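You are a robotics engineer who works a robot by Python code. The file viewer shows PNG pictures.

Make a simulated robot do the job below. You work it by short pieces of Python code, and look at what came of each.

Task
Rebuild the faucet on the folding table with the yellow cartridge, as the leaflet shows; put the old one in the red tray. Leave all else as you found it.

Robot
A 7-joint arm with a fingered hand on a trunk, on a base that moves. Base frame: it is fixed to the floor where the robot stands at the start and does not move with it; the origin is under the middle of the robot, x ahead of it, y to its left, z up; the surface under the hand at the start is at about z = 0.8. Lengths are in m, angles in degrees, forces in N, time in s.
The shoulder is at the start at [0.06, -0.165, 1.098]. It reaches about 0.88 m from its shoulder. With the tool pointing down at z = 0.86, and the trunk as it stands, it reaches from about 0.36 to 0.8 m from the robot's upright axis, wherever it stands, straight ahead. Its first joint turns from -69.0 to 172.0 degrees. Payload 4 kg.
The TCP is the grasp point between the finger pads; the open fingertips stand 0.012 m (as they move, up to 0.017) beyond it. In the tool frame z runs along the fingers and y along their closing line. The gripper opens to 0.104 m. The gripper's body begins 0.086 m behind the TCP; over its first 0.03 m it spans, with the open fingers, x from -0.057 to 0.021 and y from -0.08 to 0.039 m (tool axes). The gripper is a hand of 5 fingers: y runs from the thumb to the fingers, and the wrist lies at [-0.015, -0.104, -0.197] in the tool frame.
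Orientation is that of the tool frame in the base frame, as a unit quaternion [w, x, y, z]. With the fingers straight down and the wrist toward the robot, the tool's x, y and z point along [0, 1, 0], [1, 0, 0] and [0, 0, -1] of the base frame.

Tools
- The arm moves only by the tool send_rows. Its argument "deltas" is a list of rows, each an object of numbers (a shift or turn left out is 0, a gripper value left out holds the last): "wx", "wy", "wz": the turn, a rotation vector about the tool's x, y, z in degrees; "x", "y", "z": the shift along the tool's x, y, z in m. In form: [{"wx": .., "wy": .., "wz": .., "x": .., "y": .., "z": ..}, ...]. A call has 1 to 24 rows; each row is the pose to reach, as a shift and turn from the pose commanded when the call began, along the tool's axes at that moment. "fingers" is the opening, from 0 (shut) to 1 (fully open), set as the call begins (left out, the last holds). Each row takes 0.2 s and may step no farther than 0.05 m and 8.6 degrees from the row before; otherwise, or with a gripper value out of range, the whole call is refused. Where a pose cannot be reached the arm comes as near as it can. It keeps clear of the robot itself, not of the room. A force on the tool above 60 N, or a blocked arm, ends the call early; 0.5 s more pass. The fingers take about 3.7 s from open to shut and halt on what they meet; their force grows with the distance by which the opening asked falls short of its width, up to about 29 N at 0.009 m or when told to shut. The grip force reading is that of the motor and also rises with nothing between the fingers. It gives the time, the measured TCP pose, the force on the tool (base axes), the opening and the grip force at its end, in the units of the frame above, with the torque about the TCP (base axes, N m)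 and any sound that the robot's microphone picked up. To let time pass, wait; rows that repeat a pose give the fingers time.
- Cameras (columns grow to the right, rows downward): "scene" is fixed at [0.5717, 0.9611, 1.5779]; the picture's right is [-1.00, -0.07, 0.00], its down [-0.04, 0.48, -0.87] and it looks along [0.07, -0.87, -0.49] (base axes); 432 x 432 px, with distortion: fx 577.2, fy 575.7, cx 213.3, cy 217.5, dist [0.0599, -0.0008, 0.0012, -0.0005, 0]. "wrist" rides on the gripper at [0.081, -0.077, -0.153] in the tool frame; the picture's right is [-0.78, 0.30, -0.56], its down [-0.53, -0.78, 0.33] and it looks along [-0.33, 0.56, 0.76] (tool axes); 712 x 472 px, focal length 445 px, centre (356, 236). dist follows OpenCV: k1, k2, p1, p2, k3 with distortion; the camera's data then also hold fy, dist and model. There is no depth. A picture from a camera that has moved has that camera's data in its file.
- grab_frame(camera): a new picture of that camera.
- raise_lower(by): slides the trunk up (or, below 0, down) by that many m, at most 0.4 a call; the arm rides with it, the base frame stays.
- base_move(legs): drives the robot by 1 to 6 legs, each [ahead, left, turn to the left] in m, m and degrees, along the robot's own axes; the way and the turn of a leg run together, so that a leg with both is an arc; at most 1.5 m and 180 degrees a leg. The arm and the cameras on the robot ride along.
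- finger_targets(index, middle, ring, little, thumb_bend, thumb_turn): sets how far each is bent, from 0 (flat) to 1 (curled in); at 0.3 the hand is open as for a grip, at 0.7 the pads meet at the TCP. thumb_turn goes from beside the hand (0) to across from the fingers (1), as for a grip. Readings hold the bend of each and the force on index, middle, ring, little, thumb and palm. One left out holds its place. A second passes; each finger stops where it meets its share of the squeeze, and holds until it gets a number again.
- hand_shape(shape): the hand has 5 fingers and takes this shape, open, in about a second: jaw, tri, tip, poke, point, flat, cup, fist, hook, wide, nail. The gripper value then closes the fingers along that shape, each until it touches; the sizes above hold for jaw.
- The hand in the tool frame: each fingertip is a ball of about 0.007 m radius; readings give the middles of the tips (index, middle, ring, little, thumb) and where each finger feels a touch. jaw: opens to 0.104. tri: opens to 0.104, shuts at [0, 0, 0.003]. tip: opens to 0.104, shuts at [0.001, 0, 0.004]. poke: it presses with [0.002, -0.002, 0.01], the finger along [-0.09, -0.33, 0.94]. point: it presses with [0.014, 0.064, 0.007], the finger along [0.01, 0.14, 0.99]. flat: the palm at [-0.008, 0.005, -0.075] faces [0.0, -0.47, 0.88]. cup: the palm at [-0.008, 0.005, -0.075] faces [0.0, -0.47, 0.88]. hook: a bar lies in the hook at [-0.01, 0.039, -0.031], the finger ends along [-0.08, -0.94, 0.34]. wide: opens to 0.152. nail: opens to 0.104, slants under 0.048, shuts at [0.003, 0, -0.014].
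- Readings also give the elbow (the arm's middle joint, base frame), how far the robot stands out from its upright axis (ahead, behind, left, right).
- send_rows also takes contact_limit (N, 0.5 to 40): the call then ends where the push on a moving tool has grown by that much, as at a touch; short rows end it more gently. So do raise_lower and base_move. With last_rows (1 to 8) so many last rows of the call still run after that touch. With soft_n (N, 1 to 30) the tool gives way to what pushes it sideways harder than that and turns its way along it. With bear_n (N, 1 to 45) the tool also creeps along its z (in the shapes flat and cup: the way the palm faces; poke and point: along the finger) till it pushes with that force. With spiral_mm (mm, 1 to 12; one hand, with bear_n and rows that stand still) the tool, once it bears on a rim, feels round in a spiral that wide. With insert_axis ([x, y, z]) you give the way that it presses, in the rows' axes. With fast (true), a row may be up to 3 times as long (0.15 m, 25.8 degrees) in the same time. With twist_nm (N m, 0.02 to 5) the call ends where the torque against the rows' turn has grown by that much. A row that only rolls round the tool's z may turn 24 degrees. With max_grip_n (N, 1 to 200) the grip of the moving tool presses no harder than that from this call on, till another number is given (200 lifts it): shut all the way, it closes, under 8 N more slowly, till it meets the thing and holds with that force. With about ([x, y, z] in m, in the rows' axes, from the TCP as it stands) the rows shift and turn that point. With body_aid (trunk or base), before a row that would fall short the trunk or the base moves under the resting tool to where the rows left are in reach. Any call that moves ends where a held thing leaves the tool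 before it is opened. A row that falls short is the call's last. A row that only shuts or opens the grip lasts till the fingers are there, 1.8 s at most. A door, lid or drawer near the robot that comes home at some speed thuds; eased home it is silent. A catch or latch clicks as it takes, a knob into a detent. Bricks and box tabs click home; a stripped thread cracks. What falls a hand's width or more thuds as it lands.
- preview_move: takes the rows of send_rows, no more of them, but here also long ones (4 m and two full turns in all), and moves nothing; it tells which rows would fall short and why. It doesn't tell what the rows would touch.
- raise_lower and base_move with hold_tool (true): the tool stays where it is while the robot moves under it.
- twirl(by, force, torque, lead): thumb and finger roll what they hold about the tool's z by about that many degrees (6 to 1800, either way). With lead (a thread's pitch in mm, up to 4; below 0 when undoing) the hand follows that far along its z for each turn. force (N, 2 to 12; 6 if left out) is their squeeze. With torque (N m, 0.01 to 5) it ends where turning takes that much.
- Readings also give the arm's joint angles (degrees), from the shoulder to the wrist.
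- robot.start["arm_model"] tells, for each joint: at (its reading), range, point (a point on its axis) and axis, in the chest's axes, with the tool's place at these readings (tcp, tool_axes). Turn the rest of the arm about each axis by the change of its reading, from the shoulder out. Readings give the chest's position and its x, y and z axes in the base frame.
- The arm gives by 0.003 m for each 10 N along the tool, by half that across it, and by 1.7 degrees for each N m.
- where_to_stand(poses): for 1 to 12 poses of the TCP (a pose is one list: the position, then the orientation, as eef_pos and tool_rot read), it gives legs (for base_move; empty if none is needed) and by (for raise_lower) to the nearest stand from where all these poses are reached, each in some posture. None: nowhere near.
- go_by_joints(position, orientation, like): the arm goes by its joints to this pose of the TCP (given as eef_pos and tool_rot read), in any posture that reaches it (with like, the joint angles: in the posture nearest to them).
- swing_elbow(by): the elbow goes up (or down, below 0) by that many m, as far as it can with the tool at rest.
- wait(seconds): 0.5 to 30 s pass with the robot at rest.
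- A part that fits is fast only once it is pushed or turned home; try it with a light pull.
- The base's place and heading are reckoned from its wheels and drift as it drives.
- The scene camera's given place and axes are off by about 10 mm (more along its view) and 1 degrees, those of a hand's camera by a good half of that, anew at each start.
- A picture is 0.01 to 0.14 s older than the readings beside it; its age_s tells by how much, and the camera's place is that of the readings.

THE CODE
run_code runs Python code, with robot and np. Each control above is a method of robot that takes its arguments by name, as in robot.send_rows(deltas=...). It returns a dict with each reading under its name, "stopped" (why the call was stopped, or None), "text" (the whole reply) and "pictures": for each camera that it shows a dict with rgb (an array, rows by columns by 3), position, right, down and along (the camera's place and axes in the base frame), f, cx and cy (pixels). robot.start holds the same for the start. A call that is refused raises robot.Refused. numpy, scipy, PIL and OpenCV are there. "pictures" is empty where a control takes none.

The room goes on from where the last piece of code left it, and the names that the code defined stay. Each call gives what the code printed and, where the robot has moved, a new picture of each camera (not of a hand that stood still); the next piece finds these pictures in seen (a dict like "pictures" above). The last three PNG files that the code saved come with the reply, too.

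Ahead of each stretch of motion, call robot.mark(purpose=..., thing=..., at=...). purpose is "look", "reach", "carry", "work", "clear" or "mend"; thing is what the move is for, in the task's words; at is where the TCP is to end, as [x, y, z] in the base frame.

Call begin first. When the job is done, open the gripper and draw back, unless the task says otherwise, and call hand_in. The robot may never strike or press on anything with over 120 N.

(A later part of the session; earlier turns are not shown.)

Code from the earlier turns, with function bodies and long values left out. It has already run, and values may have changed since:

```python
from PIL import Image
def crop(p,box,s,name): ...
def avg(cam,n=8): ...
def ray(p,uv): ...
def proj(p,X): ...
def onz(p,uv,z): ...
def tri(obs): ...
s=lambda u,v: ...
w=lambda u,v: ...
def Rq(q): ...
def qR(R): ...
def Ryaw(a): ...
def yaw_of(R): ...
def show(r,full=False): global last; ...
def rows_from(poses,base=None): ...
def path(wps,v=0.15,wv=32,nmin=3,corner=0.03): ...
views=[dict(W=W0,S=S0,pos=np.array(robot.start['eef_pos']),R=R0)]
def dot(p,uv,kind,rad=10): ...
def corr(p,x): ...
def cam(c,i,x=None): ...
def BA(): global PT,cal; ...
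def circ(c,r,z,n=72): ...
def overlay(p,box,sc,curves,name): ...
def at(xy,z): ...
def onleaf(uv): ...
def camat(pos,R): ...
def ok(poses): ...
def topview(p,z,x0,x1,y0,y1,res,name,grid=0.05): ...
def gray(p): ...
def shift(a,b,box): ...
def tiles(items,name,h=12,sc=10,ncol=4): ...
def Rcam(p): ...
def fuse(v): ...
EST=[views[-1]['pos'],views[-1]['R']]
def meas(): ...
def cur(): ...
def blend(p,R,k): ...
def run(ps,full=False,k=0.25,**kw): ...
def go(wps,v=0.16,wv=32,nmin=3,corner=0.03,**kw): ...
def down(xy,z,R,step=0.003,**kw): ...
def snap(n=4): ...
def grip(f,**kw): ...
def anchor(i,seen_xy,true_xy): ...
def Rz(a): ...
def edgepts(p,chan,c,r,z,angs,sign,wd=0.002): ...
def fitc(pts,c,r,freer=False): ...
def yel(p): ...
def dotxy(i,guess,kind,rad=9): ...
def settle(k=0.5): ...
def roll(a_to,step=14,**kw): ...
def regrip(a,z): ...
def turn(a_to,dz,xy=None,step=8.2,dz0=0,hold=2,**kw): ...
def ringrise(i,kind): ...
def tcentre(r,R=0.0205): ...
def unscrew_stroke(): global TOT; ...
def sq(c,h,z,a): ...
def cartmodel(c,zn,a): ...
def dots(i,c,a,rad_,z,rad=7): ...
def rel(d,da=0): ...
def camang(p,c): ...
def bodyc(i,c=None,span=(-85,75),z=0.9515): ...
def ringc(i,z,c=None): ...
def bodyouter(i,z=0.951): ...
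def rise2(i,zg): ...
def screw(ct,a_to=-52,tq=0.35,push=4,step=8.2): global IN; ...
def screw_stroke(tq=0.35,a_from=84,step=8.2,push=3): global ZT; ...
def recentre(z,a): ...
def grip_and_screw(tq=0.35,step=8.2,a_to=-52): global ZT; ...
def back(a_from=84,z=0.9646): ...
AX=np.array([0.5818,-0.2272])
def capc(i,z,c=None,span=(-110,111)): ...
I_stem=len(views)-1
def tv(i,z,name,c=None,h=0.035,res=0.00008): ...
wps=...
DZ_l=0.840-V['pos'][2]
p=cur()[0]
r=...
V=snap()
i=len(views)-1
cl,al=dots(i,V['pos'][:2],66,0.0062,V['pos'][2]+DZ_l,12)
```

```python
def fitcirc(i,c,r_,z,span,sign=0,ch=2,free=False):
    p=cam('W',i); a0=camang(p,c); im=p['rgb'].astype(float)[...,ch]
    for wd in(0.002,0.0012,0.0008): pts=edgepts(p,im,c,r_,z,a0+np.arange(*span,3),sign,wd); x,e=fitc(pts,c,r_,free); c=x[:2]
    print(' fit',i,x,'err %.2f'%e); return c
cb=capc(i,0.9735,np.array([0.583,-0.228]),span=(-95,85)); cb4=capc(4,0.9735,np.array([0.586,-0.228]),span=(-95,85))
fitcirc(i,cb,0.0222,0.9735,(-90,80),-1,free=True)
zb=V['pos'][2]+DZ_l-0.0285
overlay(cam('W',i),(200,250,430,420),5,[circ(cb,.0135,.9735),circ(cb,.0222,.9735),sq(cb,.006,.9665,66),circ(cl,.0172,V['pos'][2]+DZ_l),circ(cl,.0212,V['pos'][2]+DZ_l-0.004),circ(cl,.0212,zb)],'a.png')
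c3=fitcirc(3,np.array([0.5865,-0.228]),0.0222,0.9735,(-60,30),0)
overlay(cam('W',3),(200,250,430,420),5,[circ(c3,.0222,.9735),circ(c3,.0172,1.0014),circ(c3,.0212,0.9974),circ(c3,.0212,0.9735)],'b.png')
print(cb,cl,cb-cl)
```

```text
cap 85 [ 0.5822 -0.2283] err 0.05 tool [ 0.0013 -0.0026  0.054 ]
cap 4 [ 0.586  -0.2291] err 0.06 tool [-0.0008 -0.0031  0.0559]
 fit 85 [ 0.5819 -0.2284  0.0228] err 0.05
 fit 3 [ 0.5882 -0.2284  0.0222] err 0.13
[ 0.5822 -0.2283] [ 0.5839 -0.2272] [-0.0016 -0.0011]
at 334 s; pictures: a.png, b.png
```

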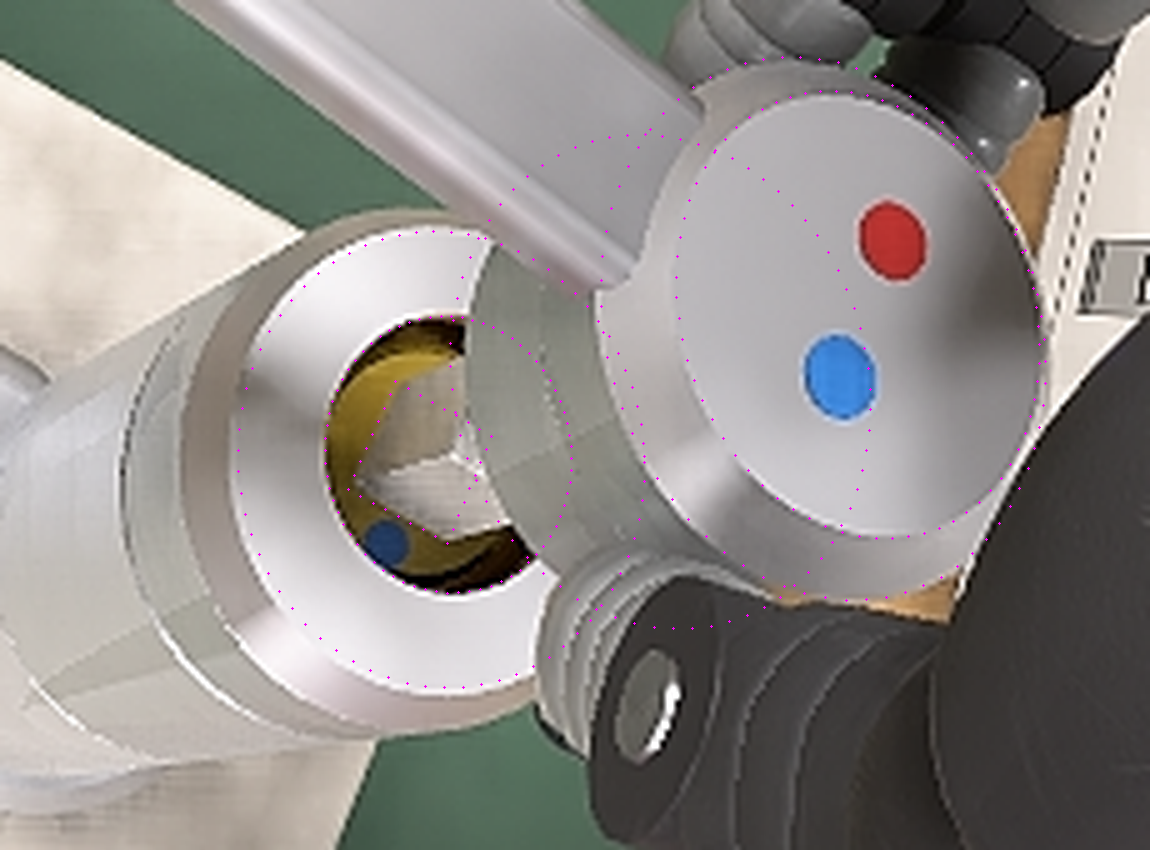

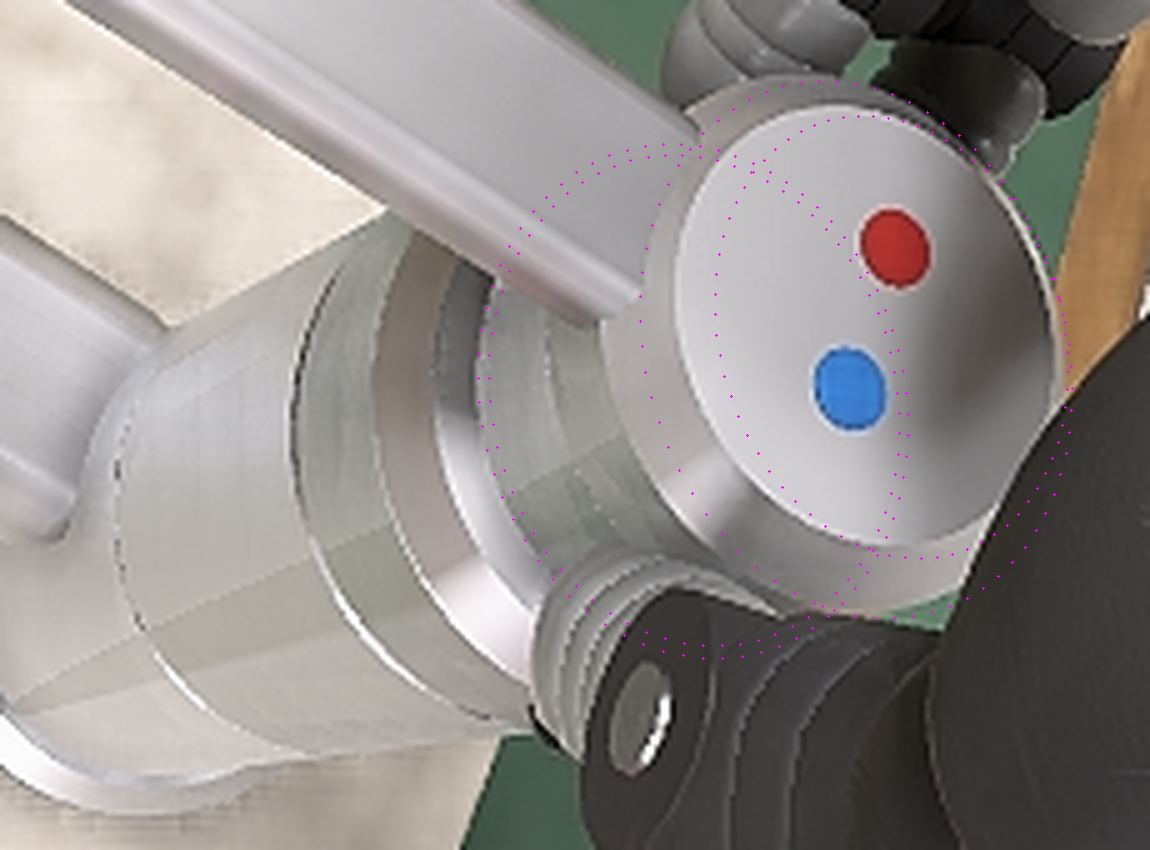

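```python
c3=fitcirc(3,np.array([0.5852,-0.2295]),0.0228,0.9735,(-50,30),0)
overlay(cam('W',3),(200,250,430,420),5,[circ(c3,.0228,.9735),circ(c3,.026,.951),circ(c3,.0172,1.0014),circ(c3,.0212,0.9974),circ(c3,.0212,0.9735)],'b.png')
EST[0]=V['pos'].copy()
r=go([rel([-0.0014,-0.0009,1.008-V['pos'][2]],3.8)],v=0.04)
V=snap(); i=len(views)-1
cl,al=dots(i,V['pos'][:2],66,0.0062,V['pos'][2]+DZ_l,12)
cb=fitcirc(i,cb,0.0228,0.9735,(-70,55),-1); print(cb-cl)
zb=V['pos'][2]+DZ_l-0.0285
overlay(cam('W',i),(200,250,430,420),5,[circ(cb,.0135,.9735),circ(cb,.0228,.9735),circ(cl,.0172,V['pos'][2]+DZ_l),circ(cl,.0212,zb)],'a.png')
crop(V['S'],(220,160,300,230),11,'c.png')
```

```text
fit 3 [ 0.5848 -0.2292  0.0228] err 0.05
t 335.3 pos [ 0.5823 -0.2282  1.0081] yaw 70.1 zax [-0.0009  0.0063 -1.    ] F [0.0, 0.0, -1.7] M [0.0, 0.01, -0.02] gap 0.0297 grip 28.8 ff [12.8, 13.9, 0.0, 0.1, 26.2, 0.0] stop None
    {'touch': [[0.0064, 0.0185, 0.0038], [-0.0084, 0.0185, 0.0034], None, None, [0.0011, -0.0202, 0.0029]], "joints allow a turn about the tool's z of": [160.0, -50.0]}
view 86 [ 0.582  -0.2279  1.0075] yaw 70.16
dots [378.6    298.1511] [368.0875 325.4748] centre [ 0.5812 -0.2287] ang 66.1 half 0.0063
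 fit 86 [ 0.5816 -0.229   0.0228] err 0.15
[ 0.0004 -0.0003]
at 335 s; pictures: scene, wrist, b.png, a.png, c.png
```

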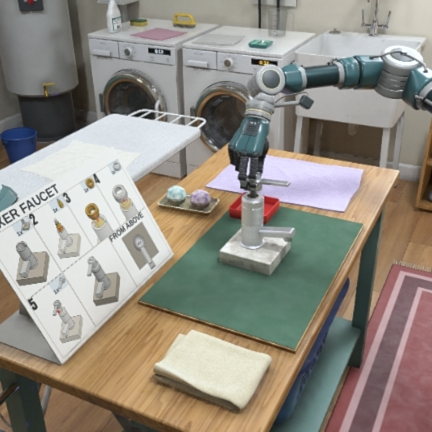

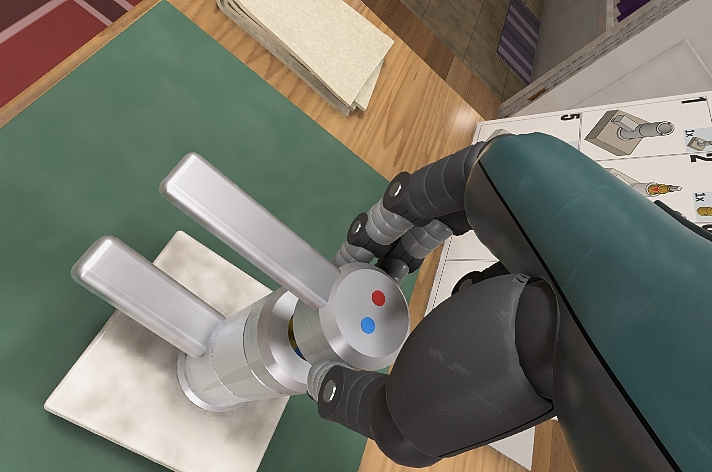

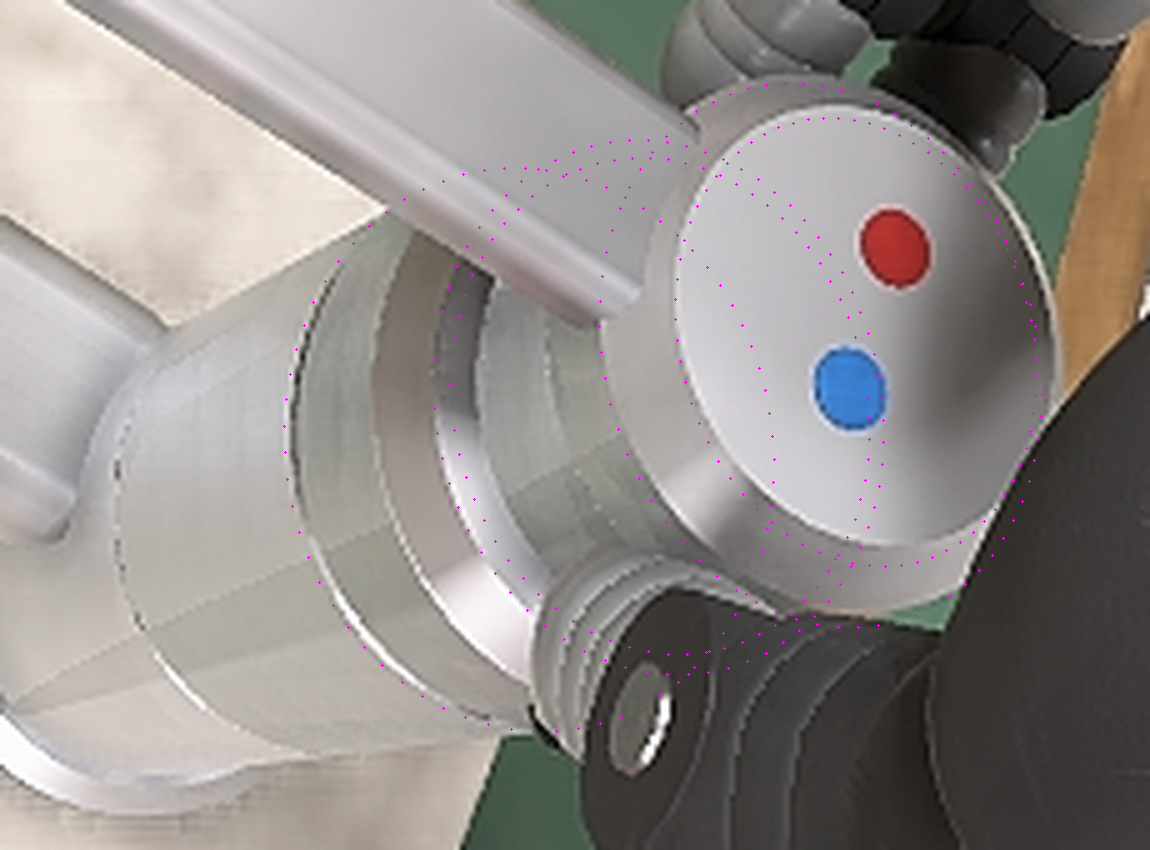

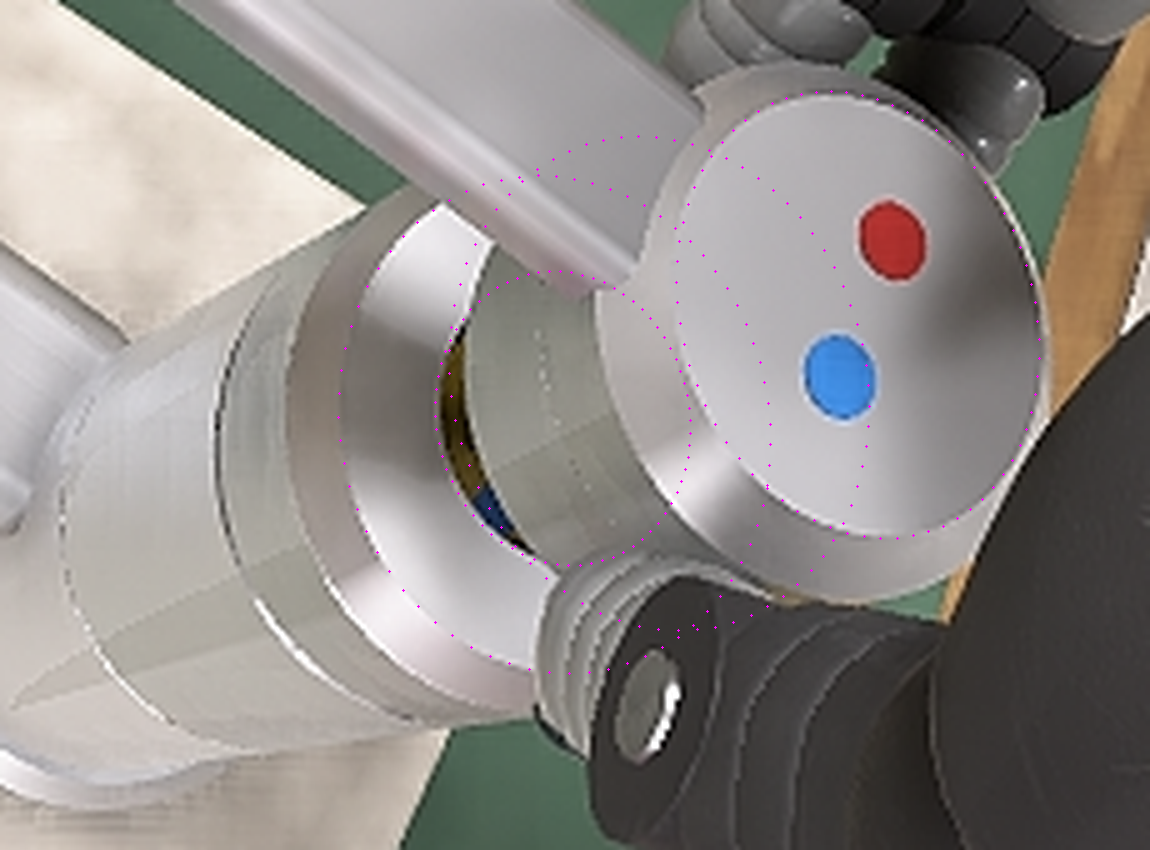

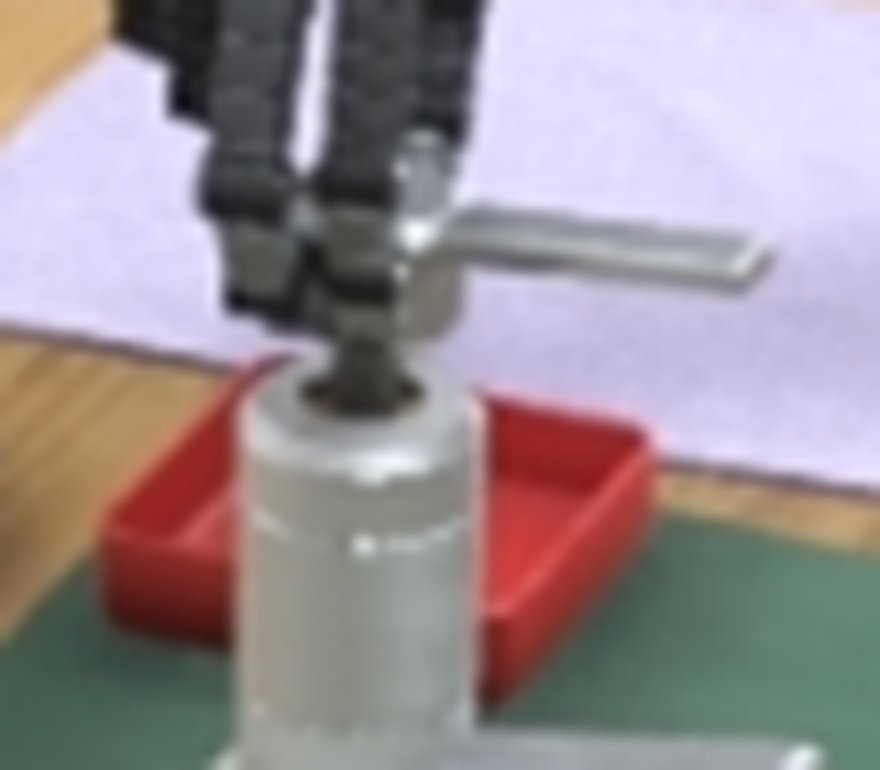

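```python
robot.mark(purpose='work',thing='faucet lever',at=[0.5825,-0.228,0.989])
EST[0]=V['pos'].copy(); p,R=rel([0.0005,-0.0001,0])
r=down(p,0.982,R,step=0.002,contact_limit=7); print(r['text'][-200:])
V=snap(); i=len(views)-1
cl,al=dots(i,V['pos'][:2],66,0.0062,V['pos'][2]+DZ_l,12)
crop(V['W'],(200,250,430,420),5,'a.png'); crop(V['S'],(220,160,300,230),11,'b.png'); crop(views[3]['S'],(220,160,300,230),11,'c.png')
```

```text
t 338.5 pos [ 0.5824 -0.2274  0.9889] yaw 70.1 zax [-0.0009  0.0063 -1.    ] F [0.1, -1.5, 0.8] M [0.01, -0.01, -0.02] gap 0.0294 grip 29.3 ff [15.4, 14.9, 0.0, 0.1, 28.2, 0.0] stop stopped in row 13: the force on the tool changed by as much as was asked; the commanded pose now lies on the row's line, as far along as the tool got
    {'touch': [[0.0048, 0.0204, 0.0044], [-0.0072, 0.019, 0.004], None, None, [0.0007, -0.0198, 0.0032]], "joints allow a turn about the tool's z of": [160.0, -50.0], 'stopped in row 13': "the force on the tool changed by as much as was asked; the commanded pose now lies on the row's line, as far along as the tool got"}
0025], [0.0, 1.0, 0.0033], [0.0025, -0.0033, 1.0]]
stopped in row 13: the force on the tool changed by as much as was asked; the commanded pose now lies on the row's line, as far along as the tool got
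view 87 [ 0.5829 -0.2278  0.9889] yaw 70.20
dots [379.2724 298.4973] [368.4609 325.5996] centre [ 0.5823 -0.2286] ang 65.4 half 0.0063
at 338 s; pictures: scene, wrist, a.png, b.png, c.png
```

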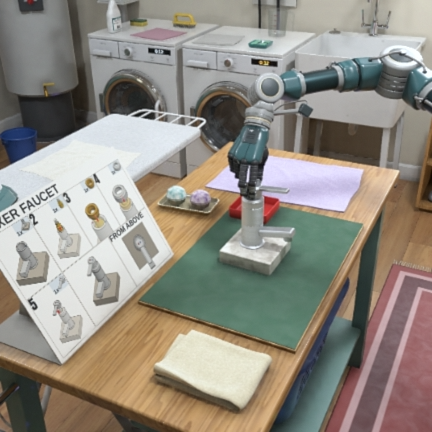

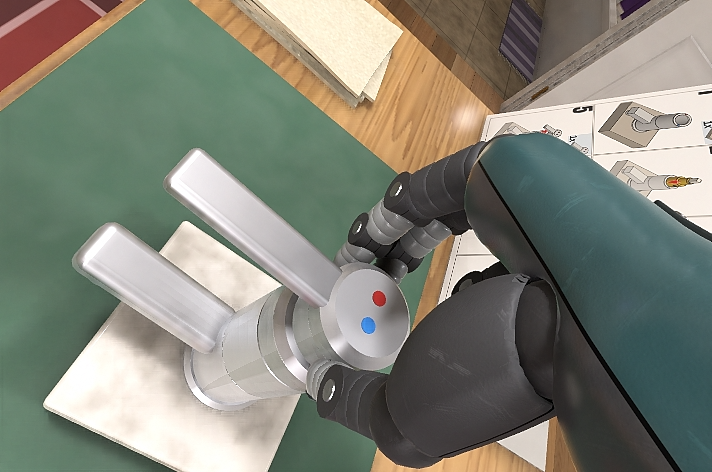

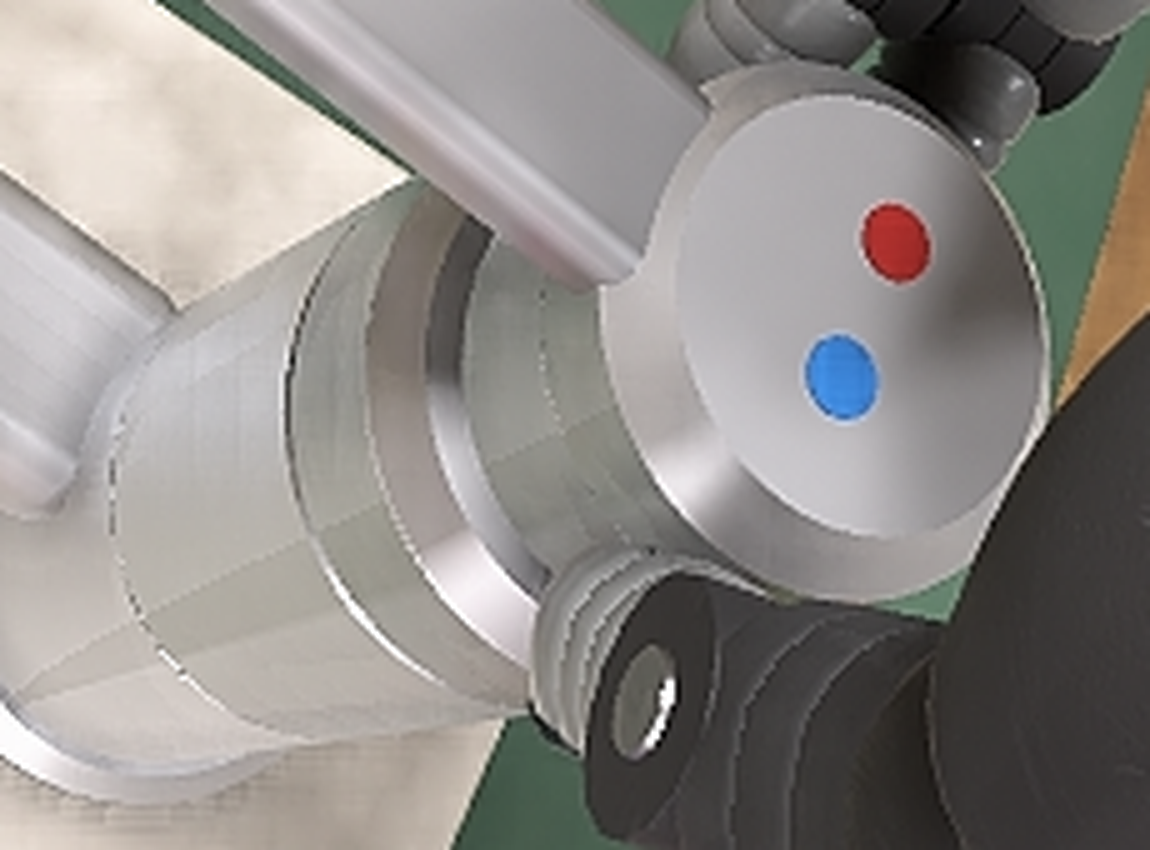

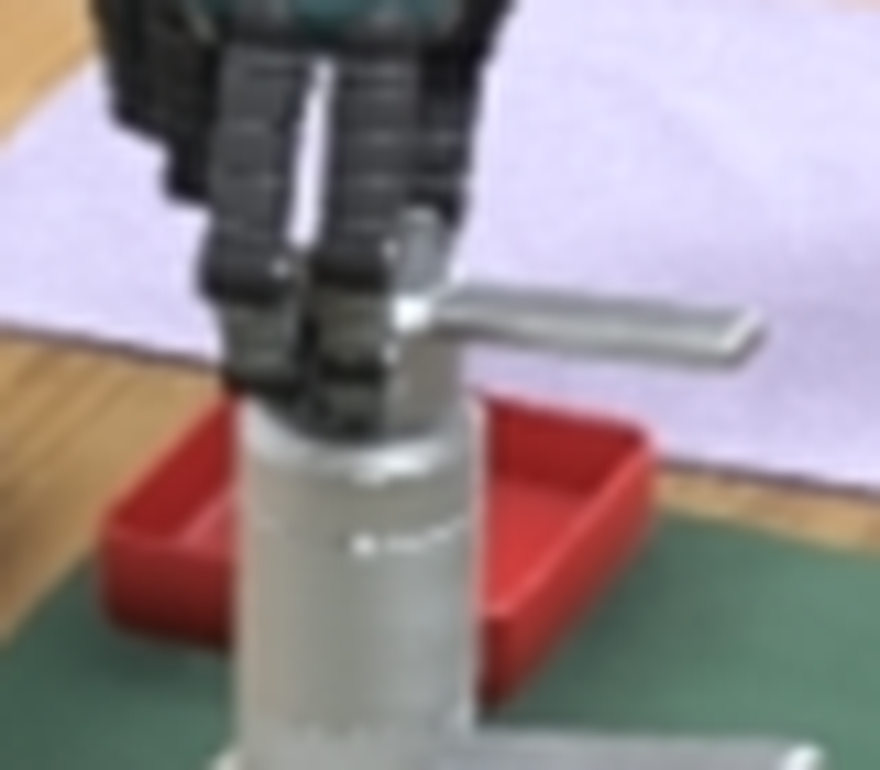

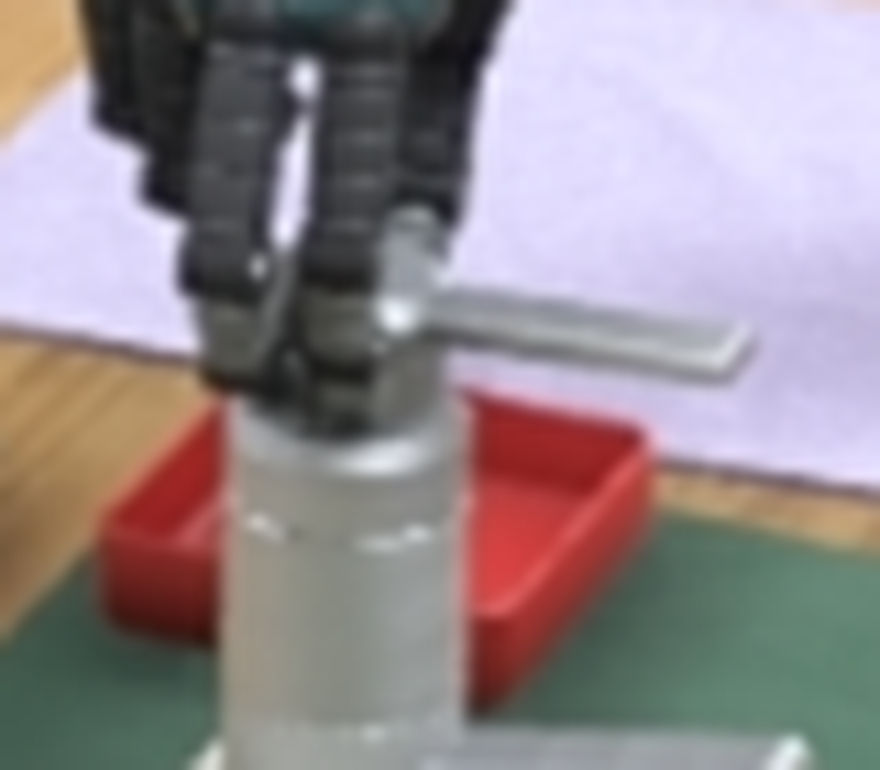

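```python
r=robot.send_rows(deltas=[dict(z=z) for z in(0.002,0.004,0.006,0.0075,0.008,0.008)],contact_limit=17); show(r)
V=snap(2); i=len(views)-1
crop(V['W'],(200,250,430,420),5,'a.png')
if not r['stopped']:
    r=robot.send_rows(deltas=[dict(z=-z) for z in(0.003,0.006,0.0075,0.0075)]); show(r)
```

```text
t 340.0 pos [ 0.5827 -0.2275  0.9893] yaw 70.1 zax [ 0.006   0.0111 -0.9999] F [0.1, -1.2, 14.4] M [0.02, -0.02, -0.01] gap 0.0294 grip 28.7 ff [15.9, 15.2, 0.0, 0.0, 29.8, 0.0] stop None
    {'touch': [[0.0059, 0.0198, 0.0044], [-0.0082, 0.0189, 0.004], None, None, [0.0015, -0.0199, 0.0025]], "joints allow a turn about the tool's z of": [160.0, -50.0]}
view 88 [ 0.5834 -0.2277  0.9885] yaw 70.14
t 340.9 pos [ 0.5836 -0.2274  0.9893] yaw 70.2 zax [-0.0006  0.0082 -1.    ] F [-0.1, 0.2, 2.7] M [0.0, 0.02, 0.02] gap 0.0293 grip 29.2 ff [15.7, 15.0, 0.0, 0.0, 28.3, 0.1] stop None
    {'touch': [[0.0067, 0.0201, 0.0039], [-0.0075, 0.0195, 0.0049], None, None, [0.0014, -0.0204, 0.0032]], "joints allow a turn about the tool's z of": [160.0, -50.0]}
at 341 s; pictures: scene, wrist, a.png
```

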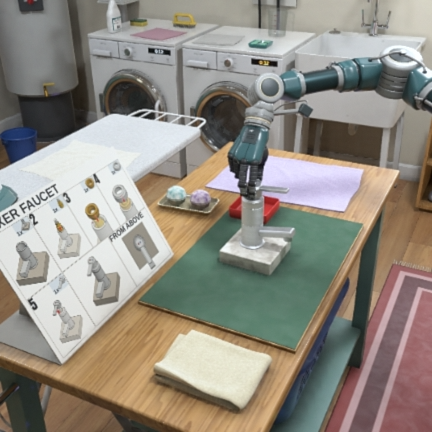

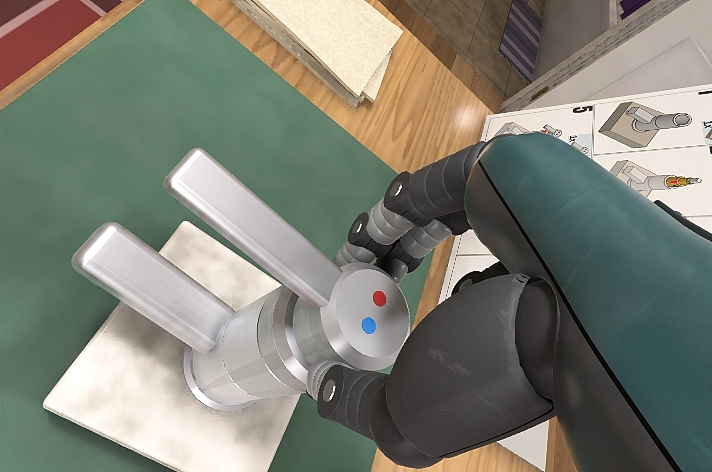

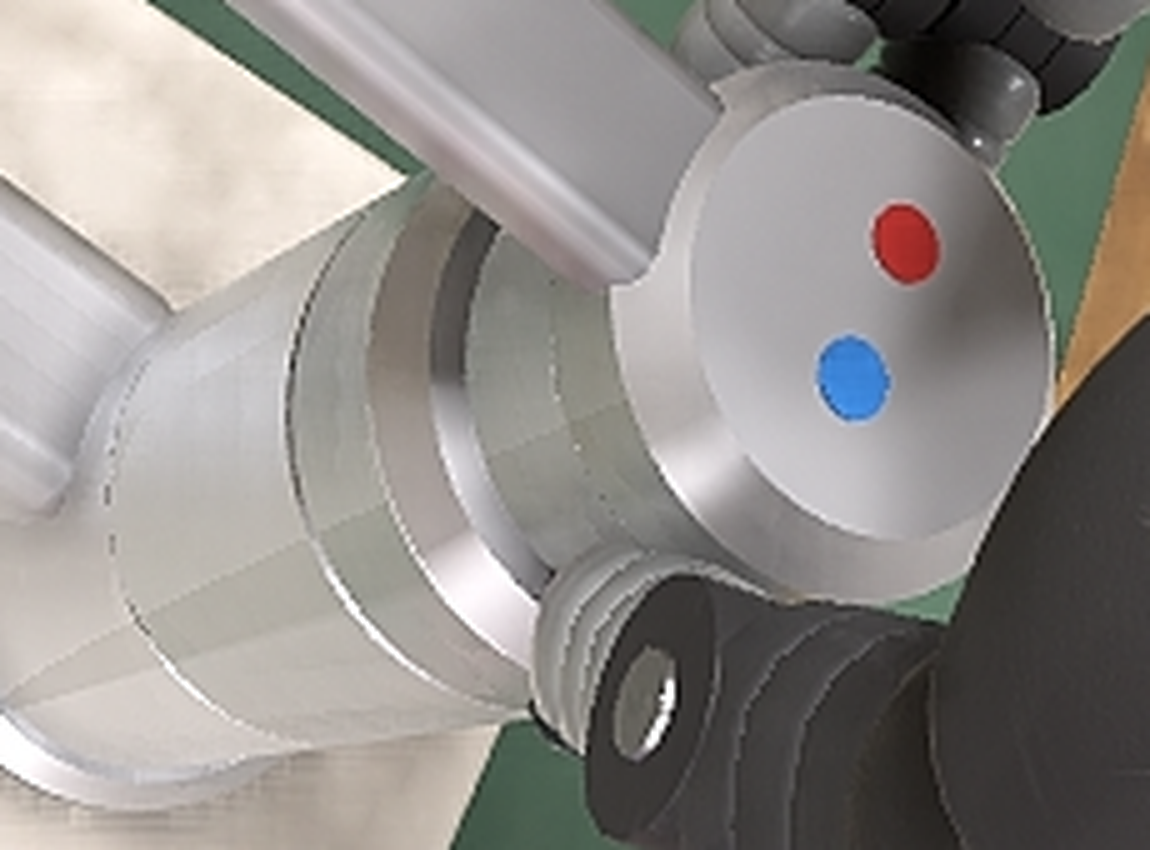

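```python
robot.mark(purpose='clear',thing='faucet lever',at=[0.48,-0.22,1.12])
r=grip(0.7); blend(*meas(),1.0)
V=snap(); i=len(views)-1
for j,c0 in((2,np.array([0.5848,-0.2292])),(i,np.array([0.582,-0.229]))):
    c=fitcirc(j,c0,0.0228,0.9735,(-50,50),0); cl,al=dots(j,c+[0.001,0.001],66,0.0062,1.0014,12); print(j,'lever top minus cap',cl-c)
crop(V['W'],(40,130,440,440),3,'a.png'); crop(views[2]['W'],(40,130,440,440),3,'b.png')
```

```text
t 342.6 pos [ 0.5829 -0.2277  0.9891] yaw 70.2 zax [-0.0006  0.0082 -1.    ] F [-0.7, -0.1, -1.0] M [0.0, -0.01, 0.04] gap 0.0743 grip 0.0 ff [0.0, 0.0, 0.1, 0.1, 0.1, 0.0] stop None
    {'mean force': [-0.27, 0.17, 0.89], "joints allow a turn about the tool's z of": [160.0, -50.0]}
view 89 [ 0.5835 -0.2276  0.9883] yaw 70.25
 fit 2 [ 0.5847 -0.2293  0.0228] err 0.07
dots [377.7463 300.0716] [368.9675 328.4379] centre [ 0.5853 -0.2277] ang 67.8 half 0.0063
2 lever top minus cap [0.0006 0.0015]
 fit 89 [ 0.5822 -0.2281  0.0228] err 0.10
dots [377.8298 295.5702] [366.8446 322.6115] centre [ 0.5825 -0.2273] ang 65.3 half 0.0063
89 lever top minus cap [0.0003 0.0008]
at 343 s; pictures: scene, wrist, a.png, b.png
```

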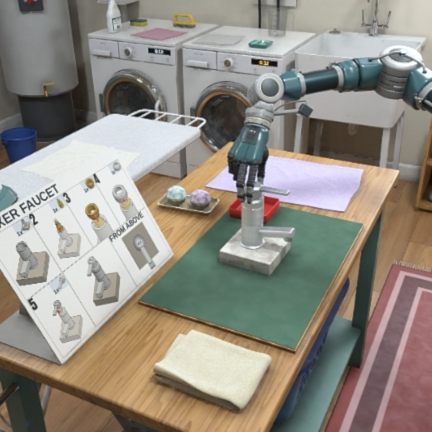

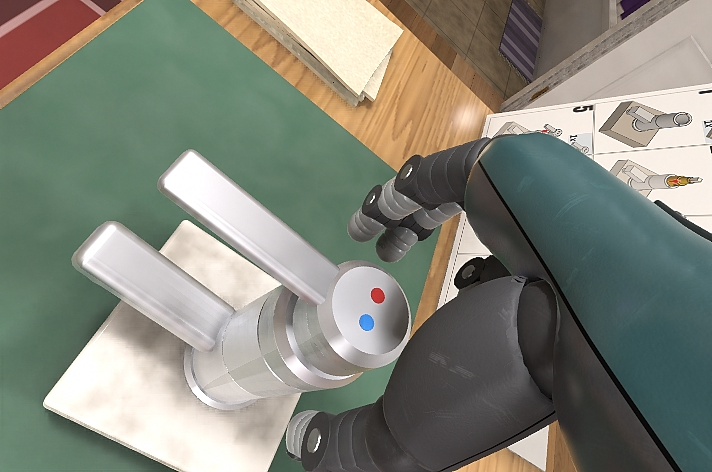

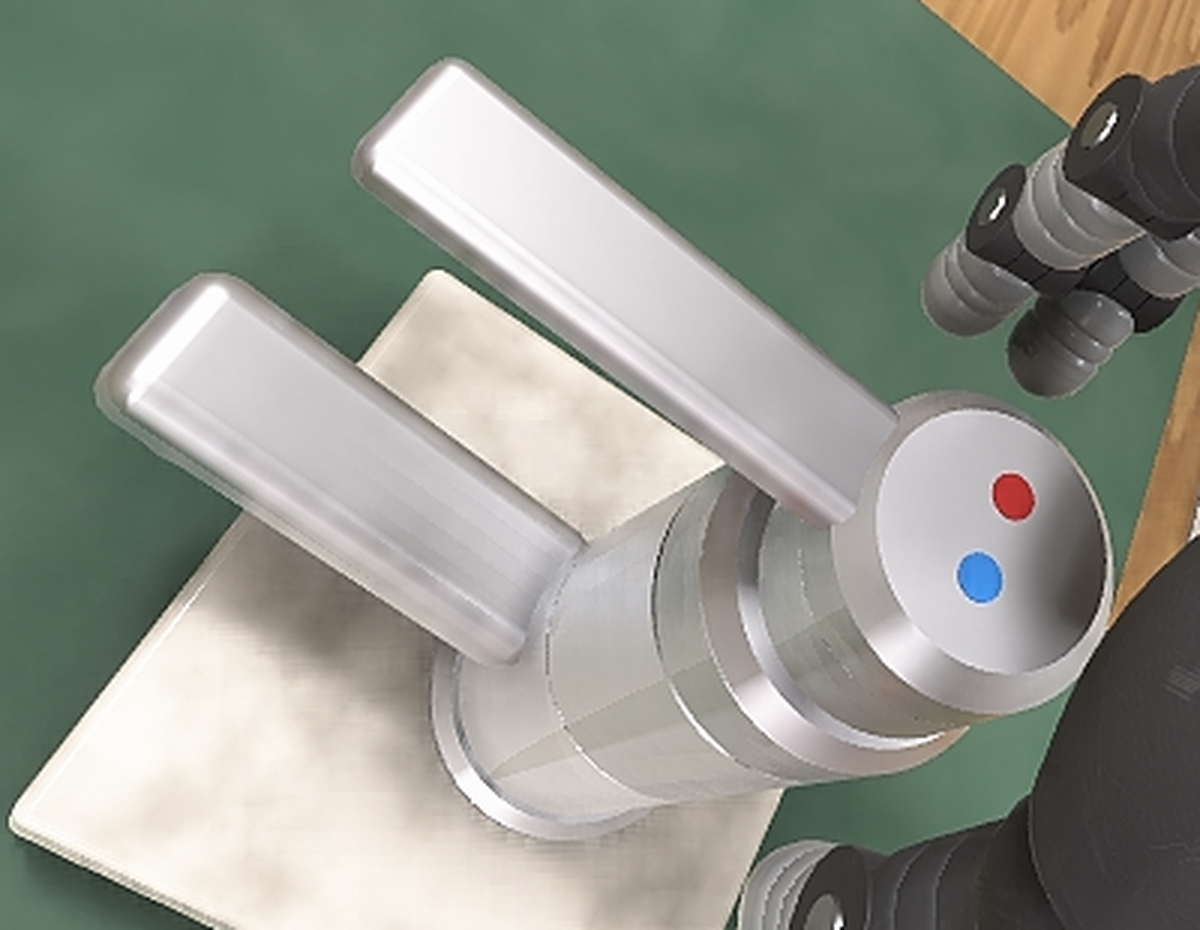

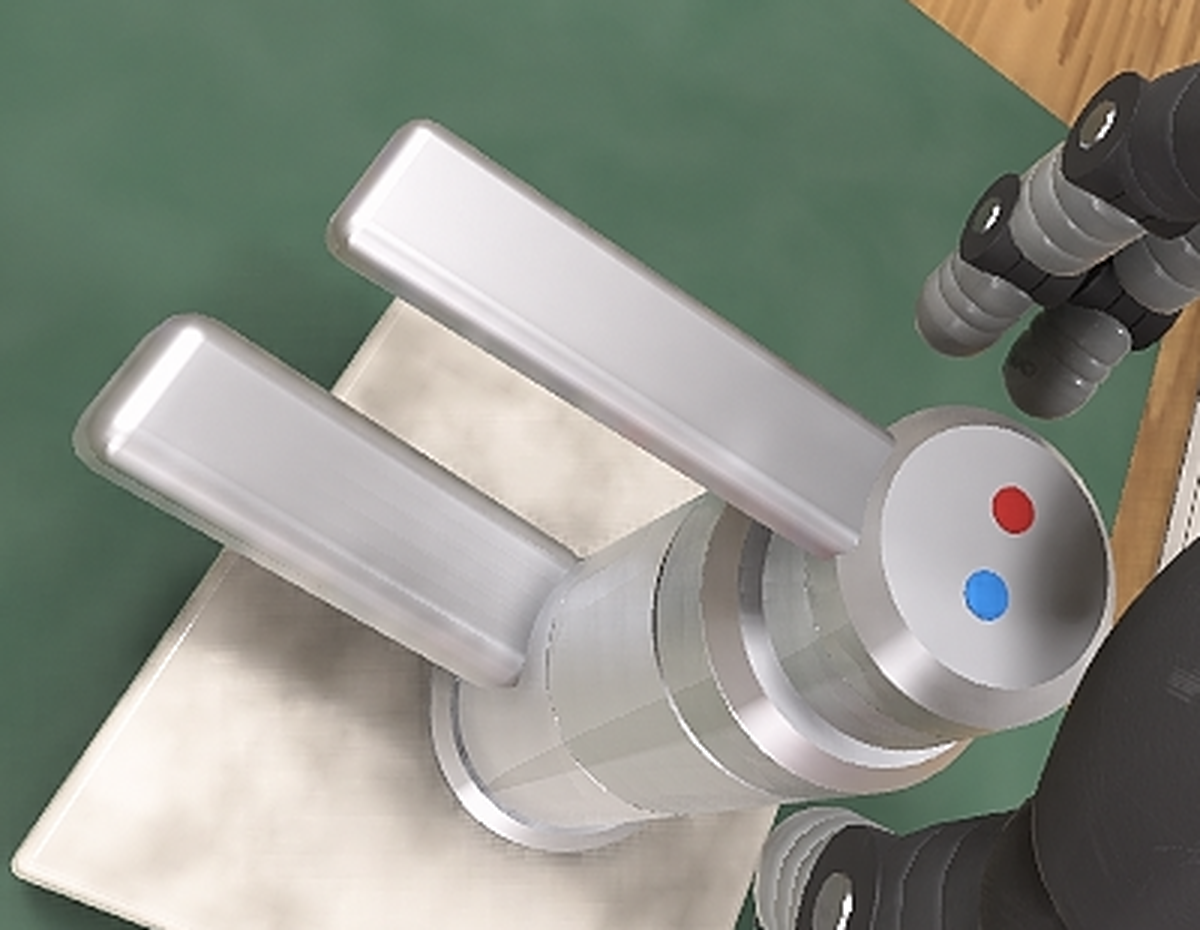

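```python
p=cur()[0]
r=go([(at(p,1.07),Ryaw(68)),(at((0.48,-0.22),1.12),Ryaw(50))],v=0.15,corner=0.02,fingers=1.0)
V=snap(8)
crop(V['S'],(0,0,432,432),2.5,'a.png')
d=np.abs(V['S']['rgb'].astype(float)-views[0]['S']['rgb'].astype(float)).max(2)
Image.fromarray(np.clip(d*4,0,255).astype(np.uint8)).resize((864,864)).save('b.png')
crop(V['S'],(190,160,350,290),6,'c.png')
```

```text
t 344.9 pos [ 0.48   -0.2204  1.1196] yaw 49.9 zax [-0.0033 -0.0031 -1.    ] F [0.1, 0.1, 0.4] M [-0.01, -0.04, 0.01] gap 0.1035 grip 0.1 ff [0.0, 0.0, 0.0, 0.0, 0.0, 0.0] stop None
    {"joints allow a turn about the tool's z of": [140.0, -100.0]}
view 90 [ 0.4801 -0.2201  1.1193] yaw 49.87
at 345 s; pictures: scene, wrist, a.png, b.png, c.png
```

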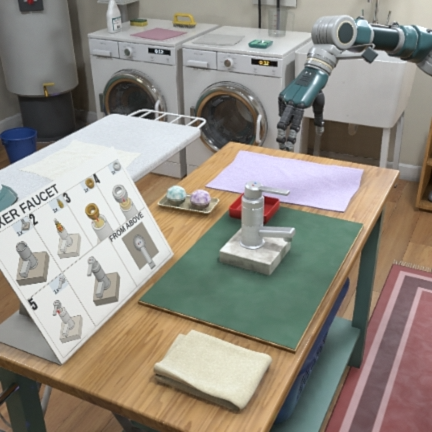

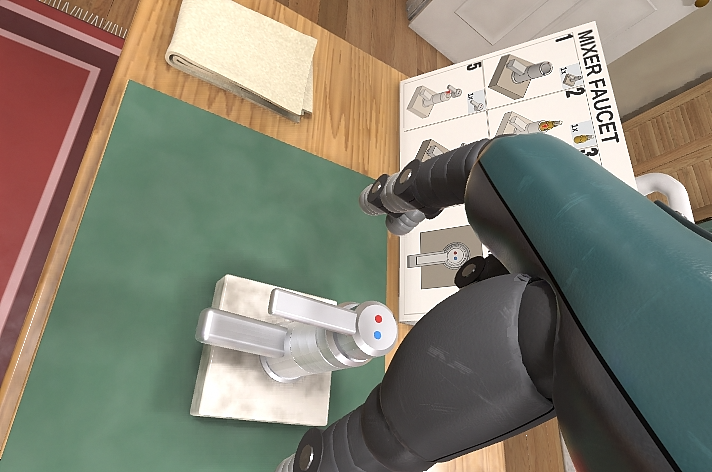

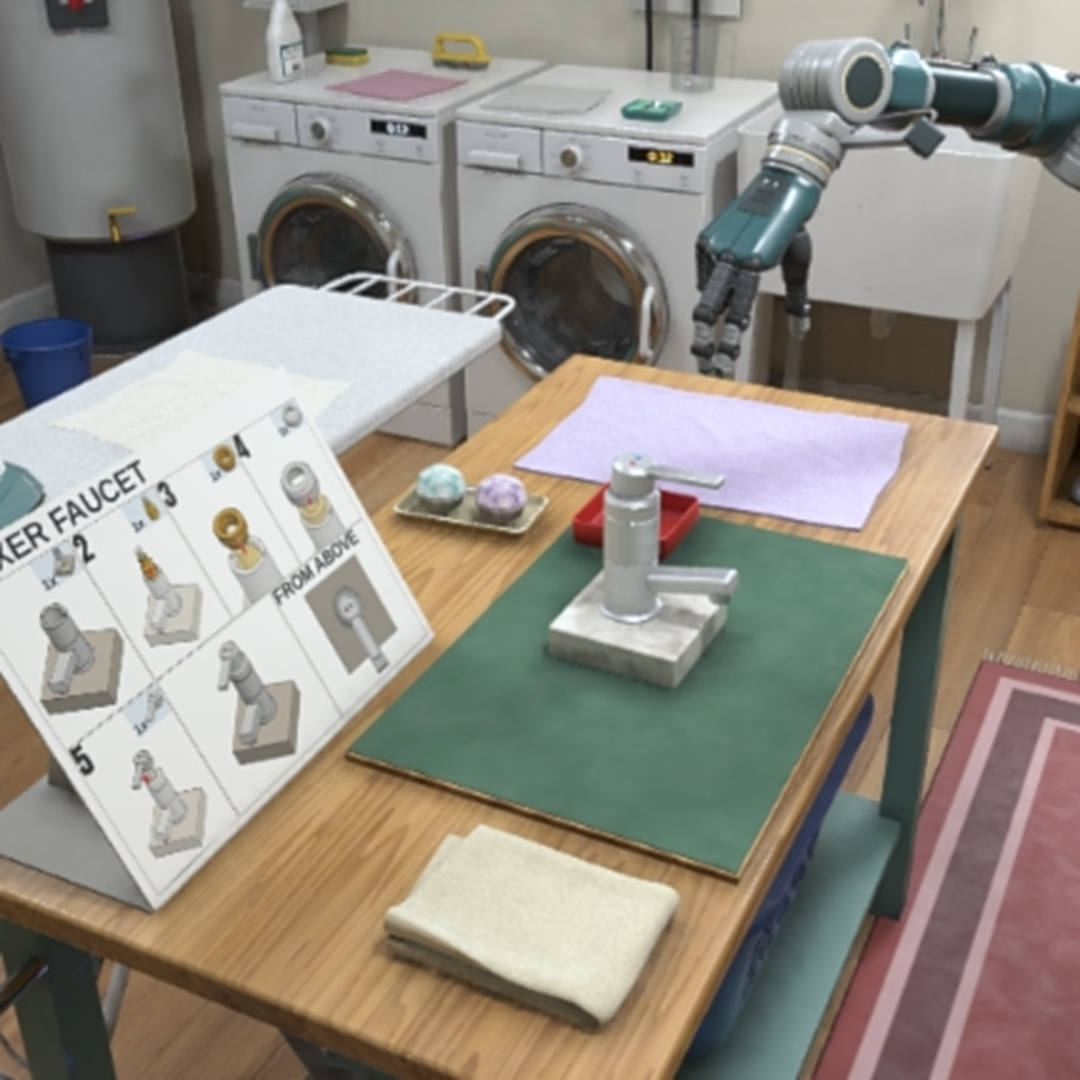

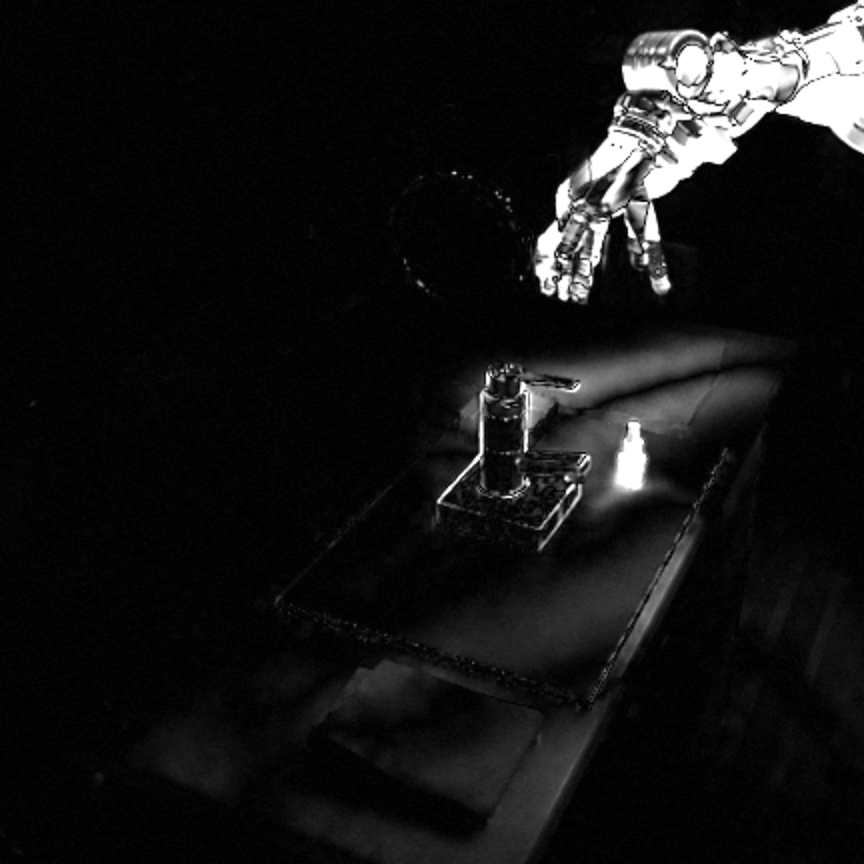

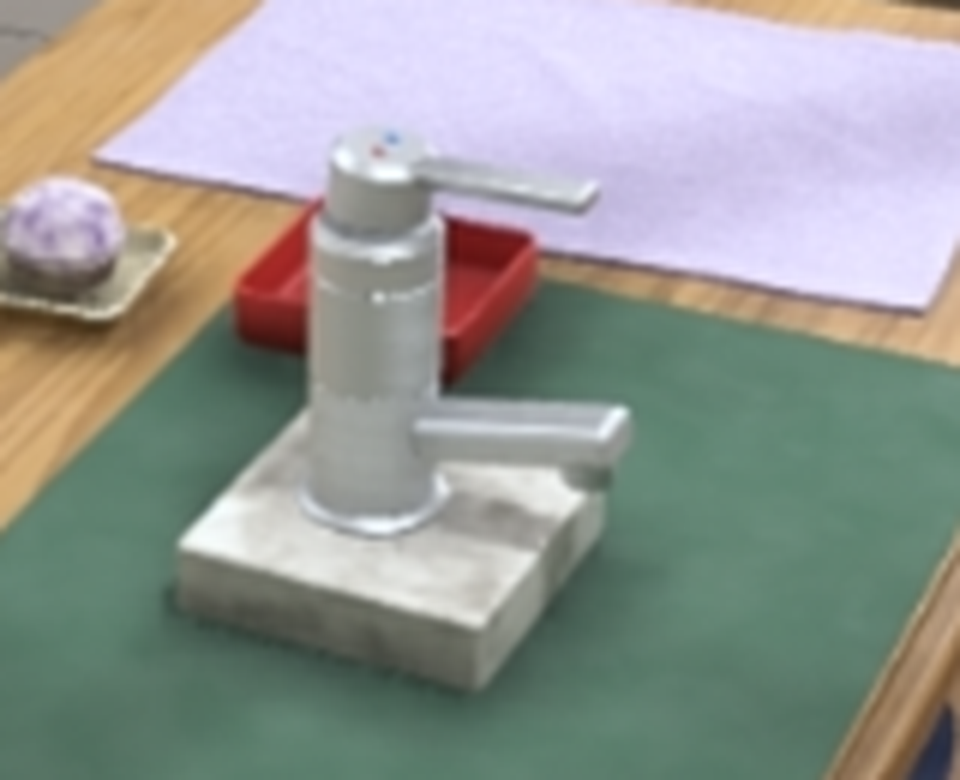

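Request:
hand_in()

```text
Handed in.
```

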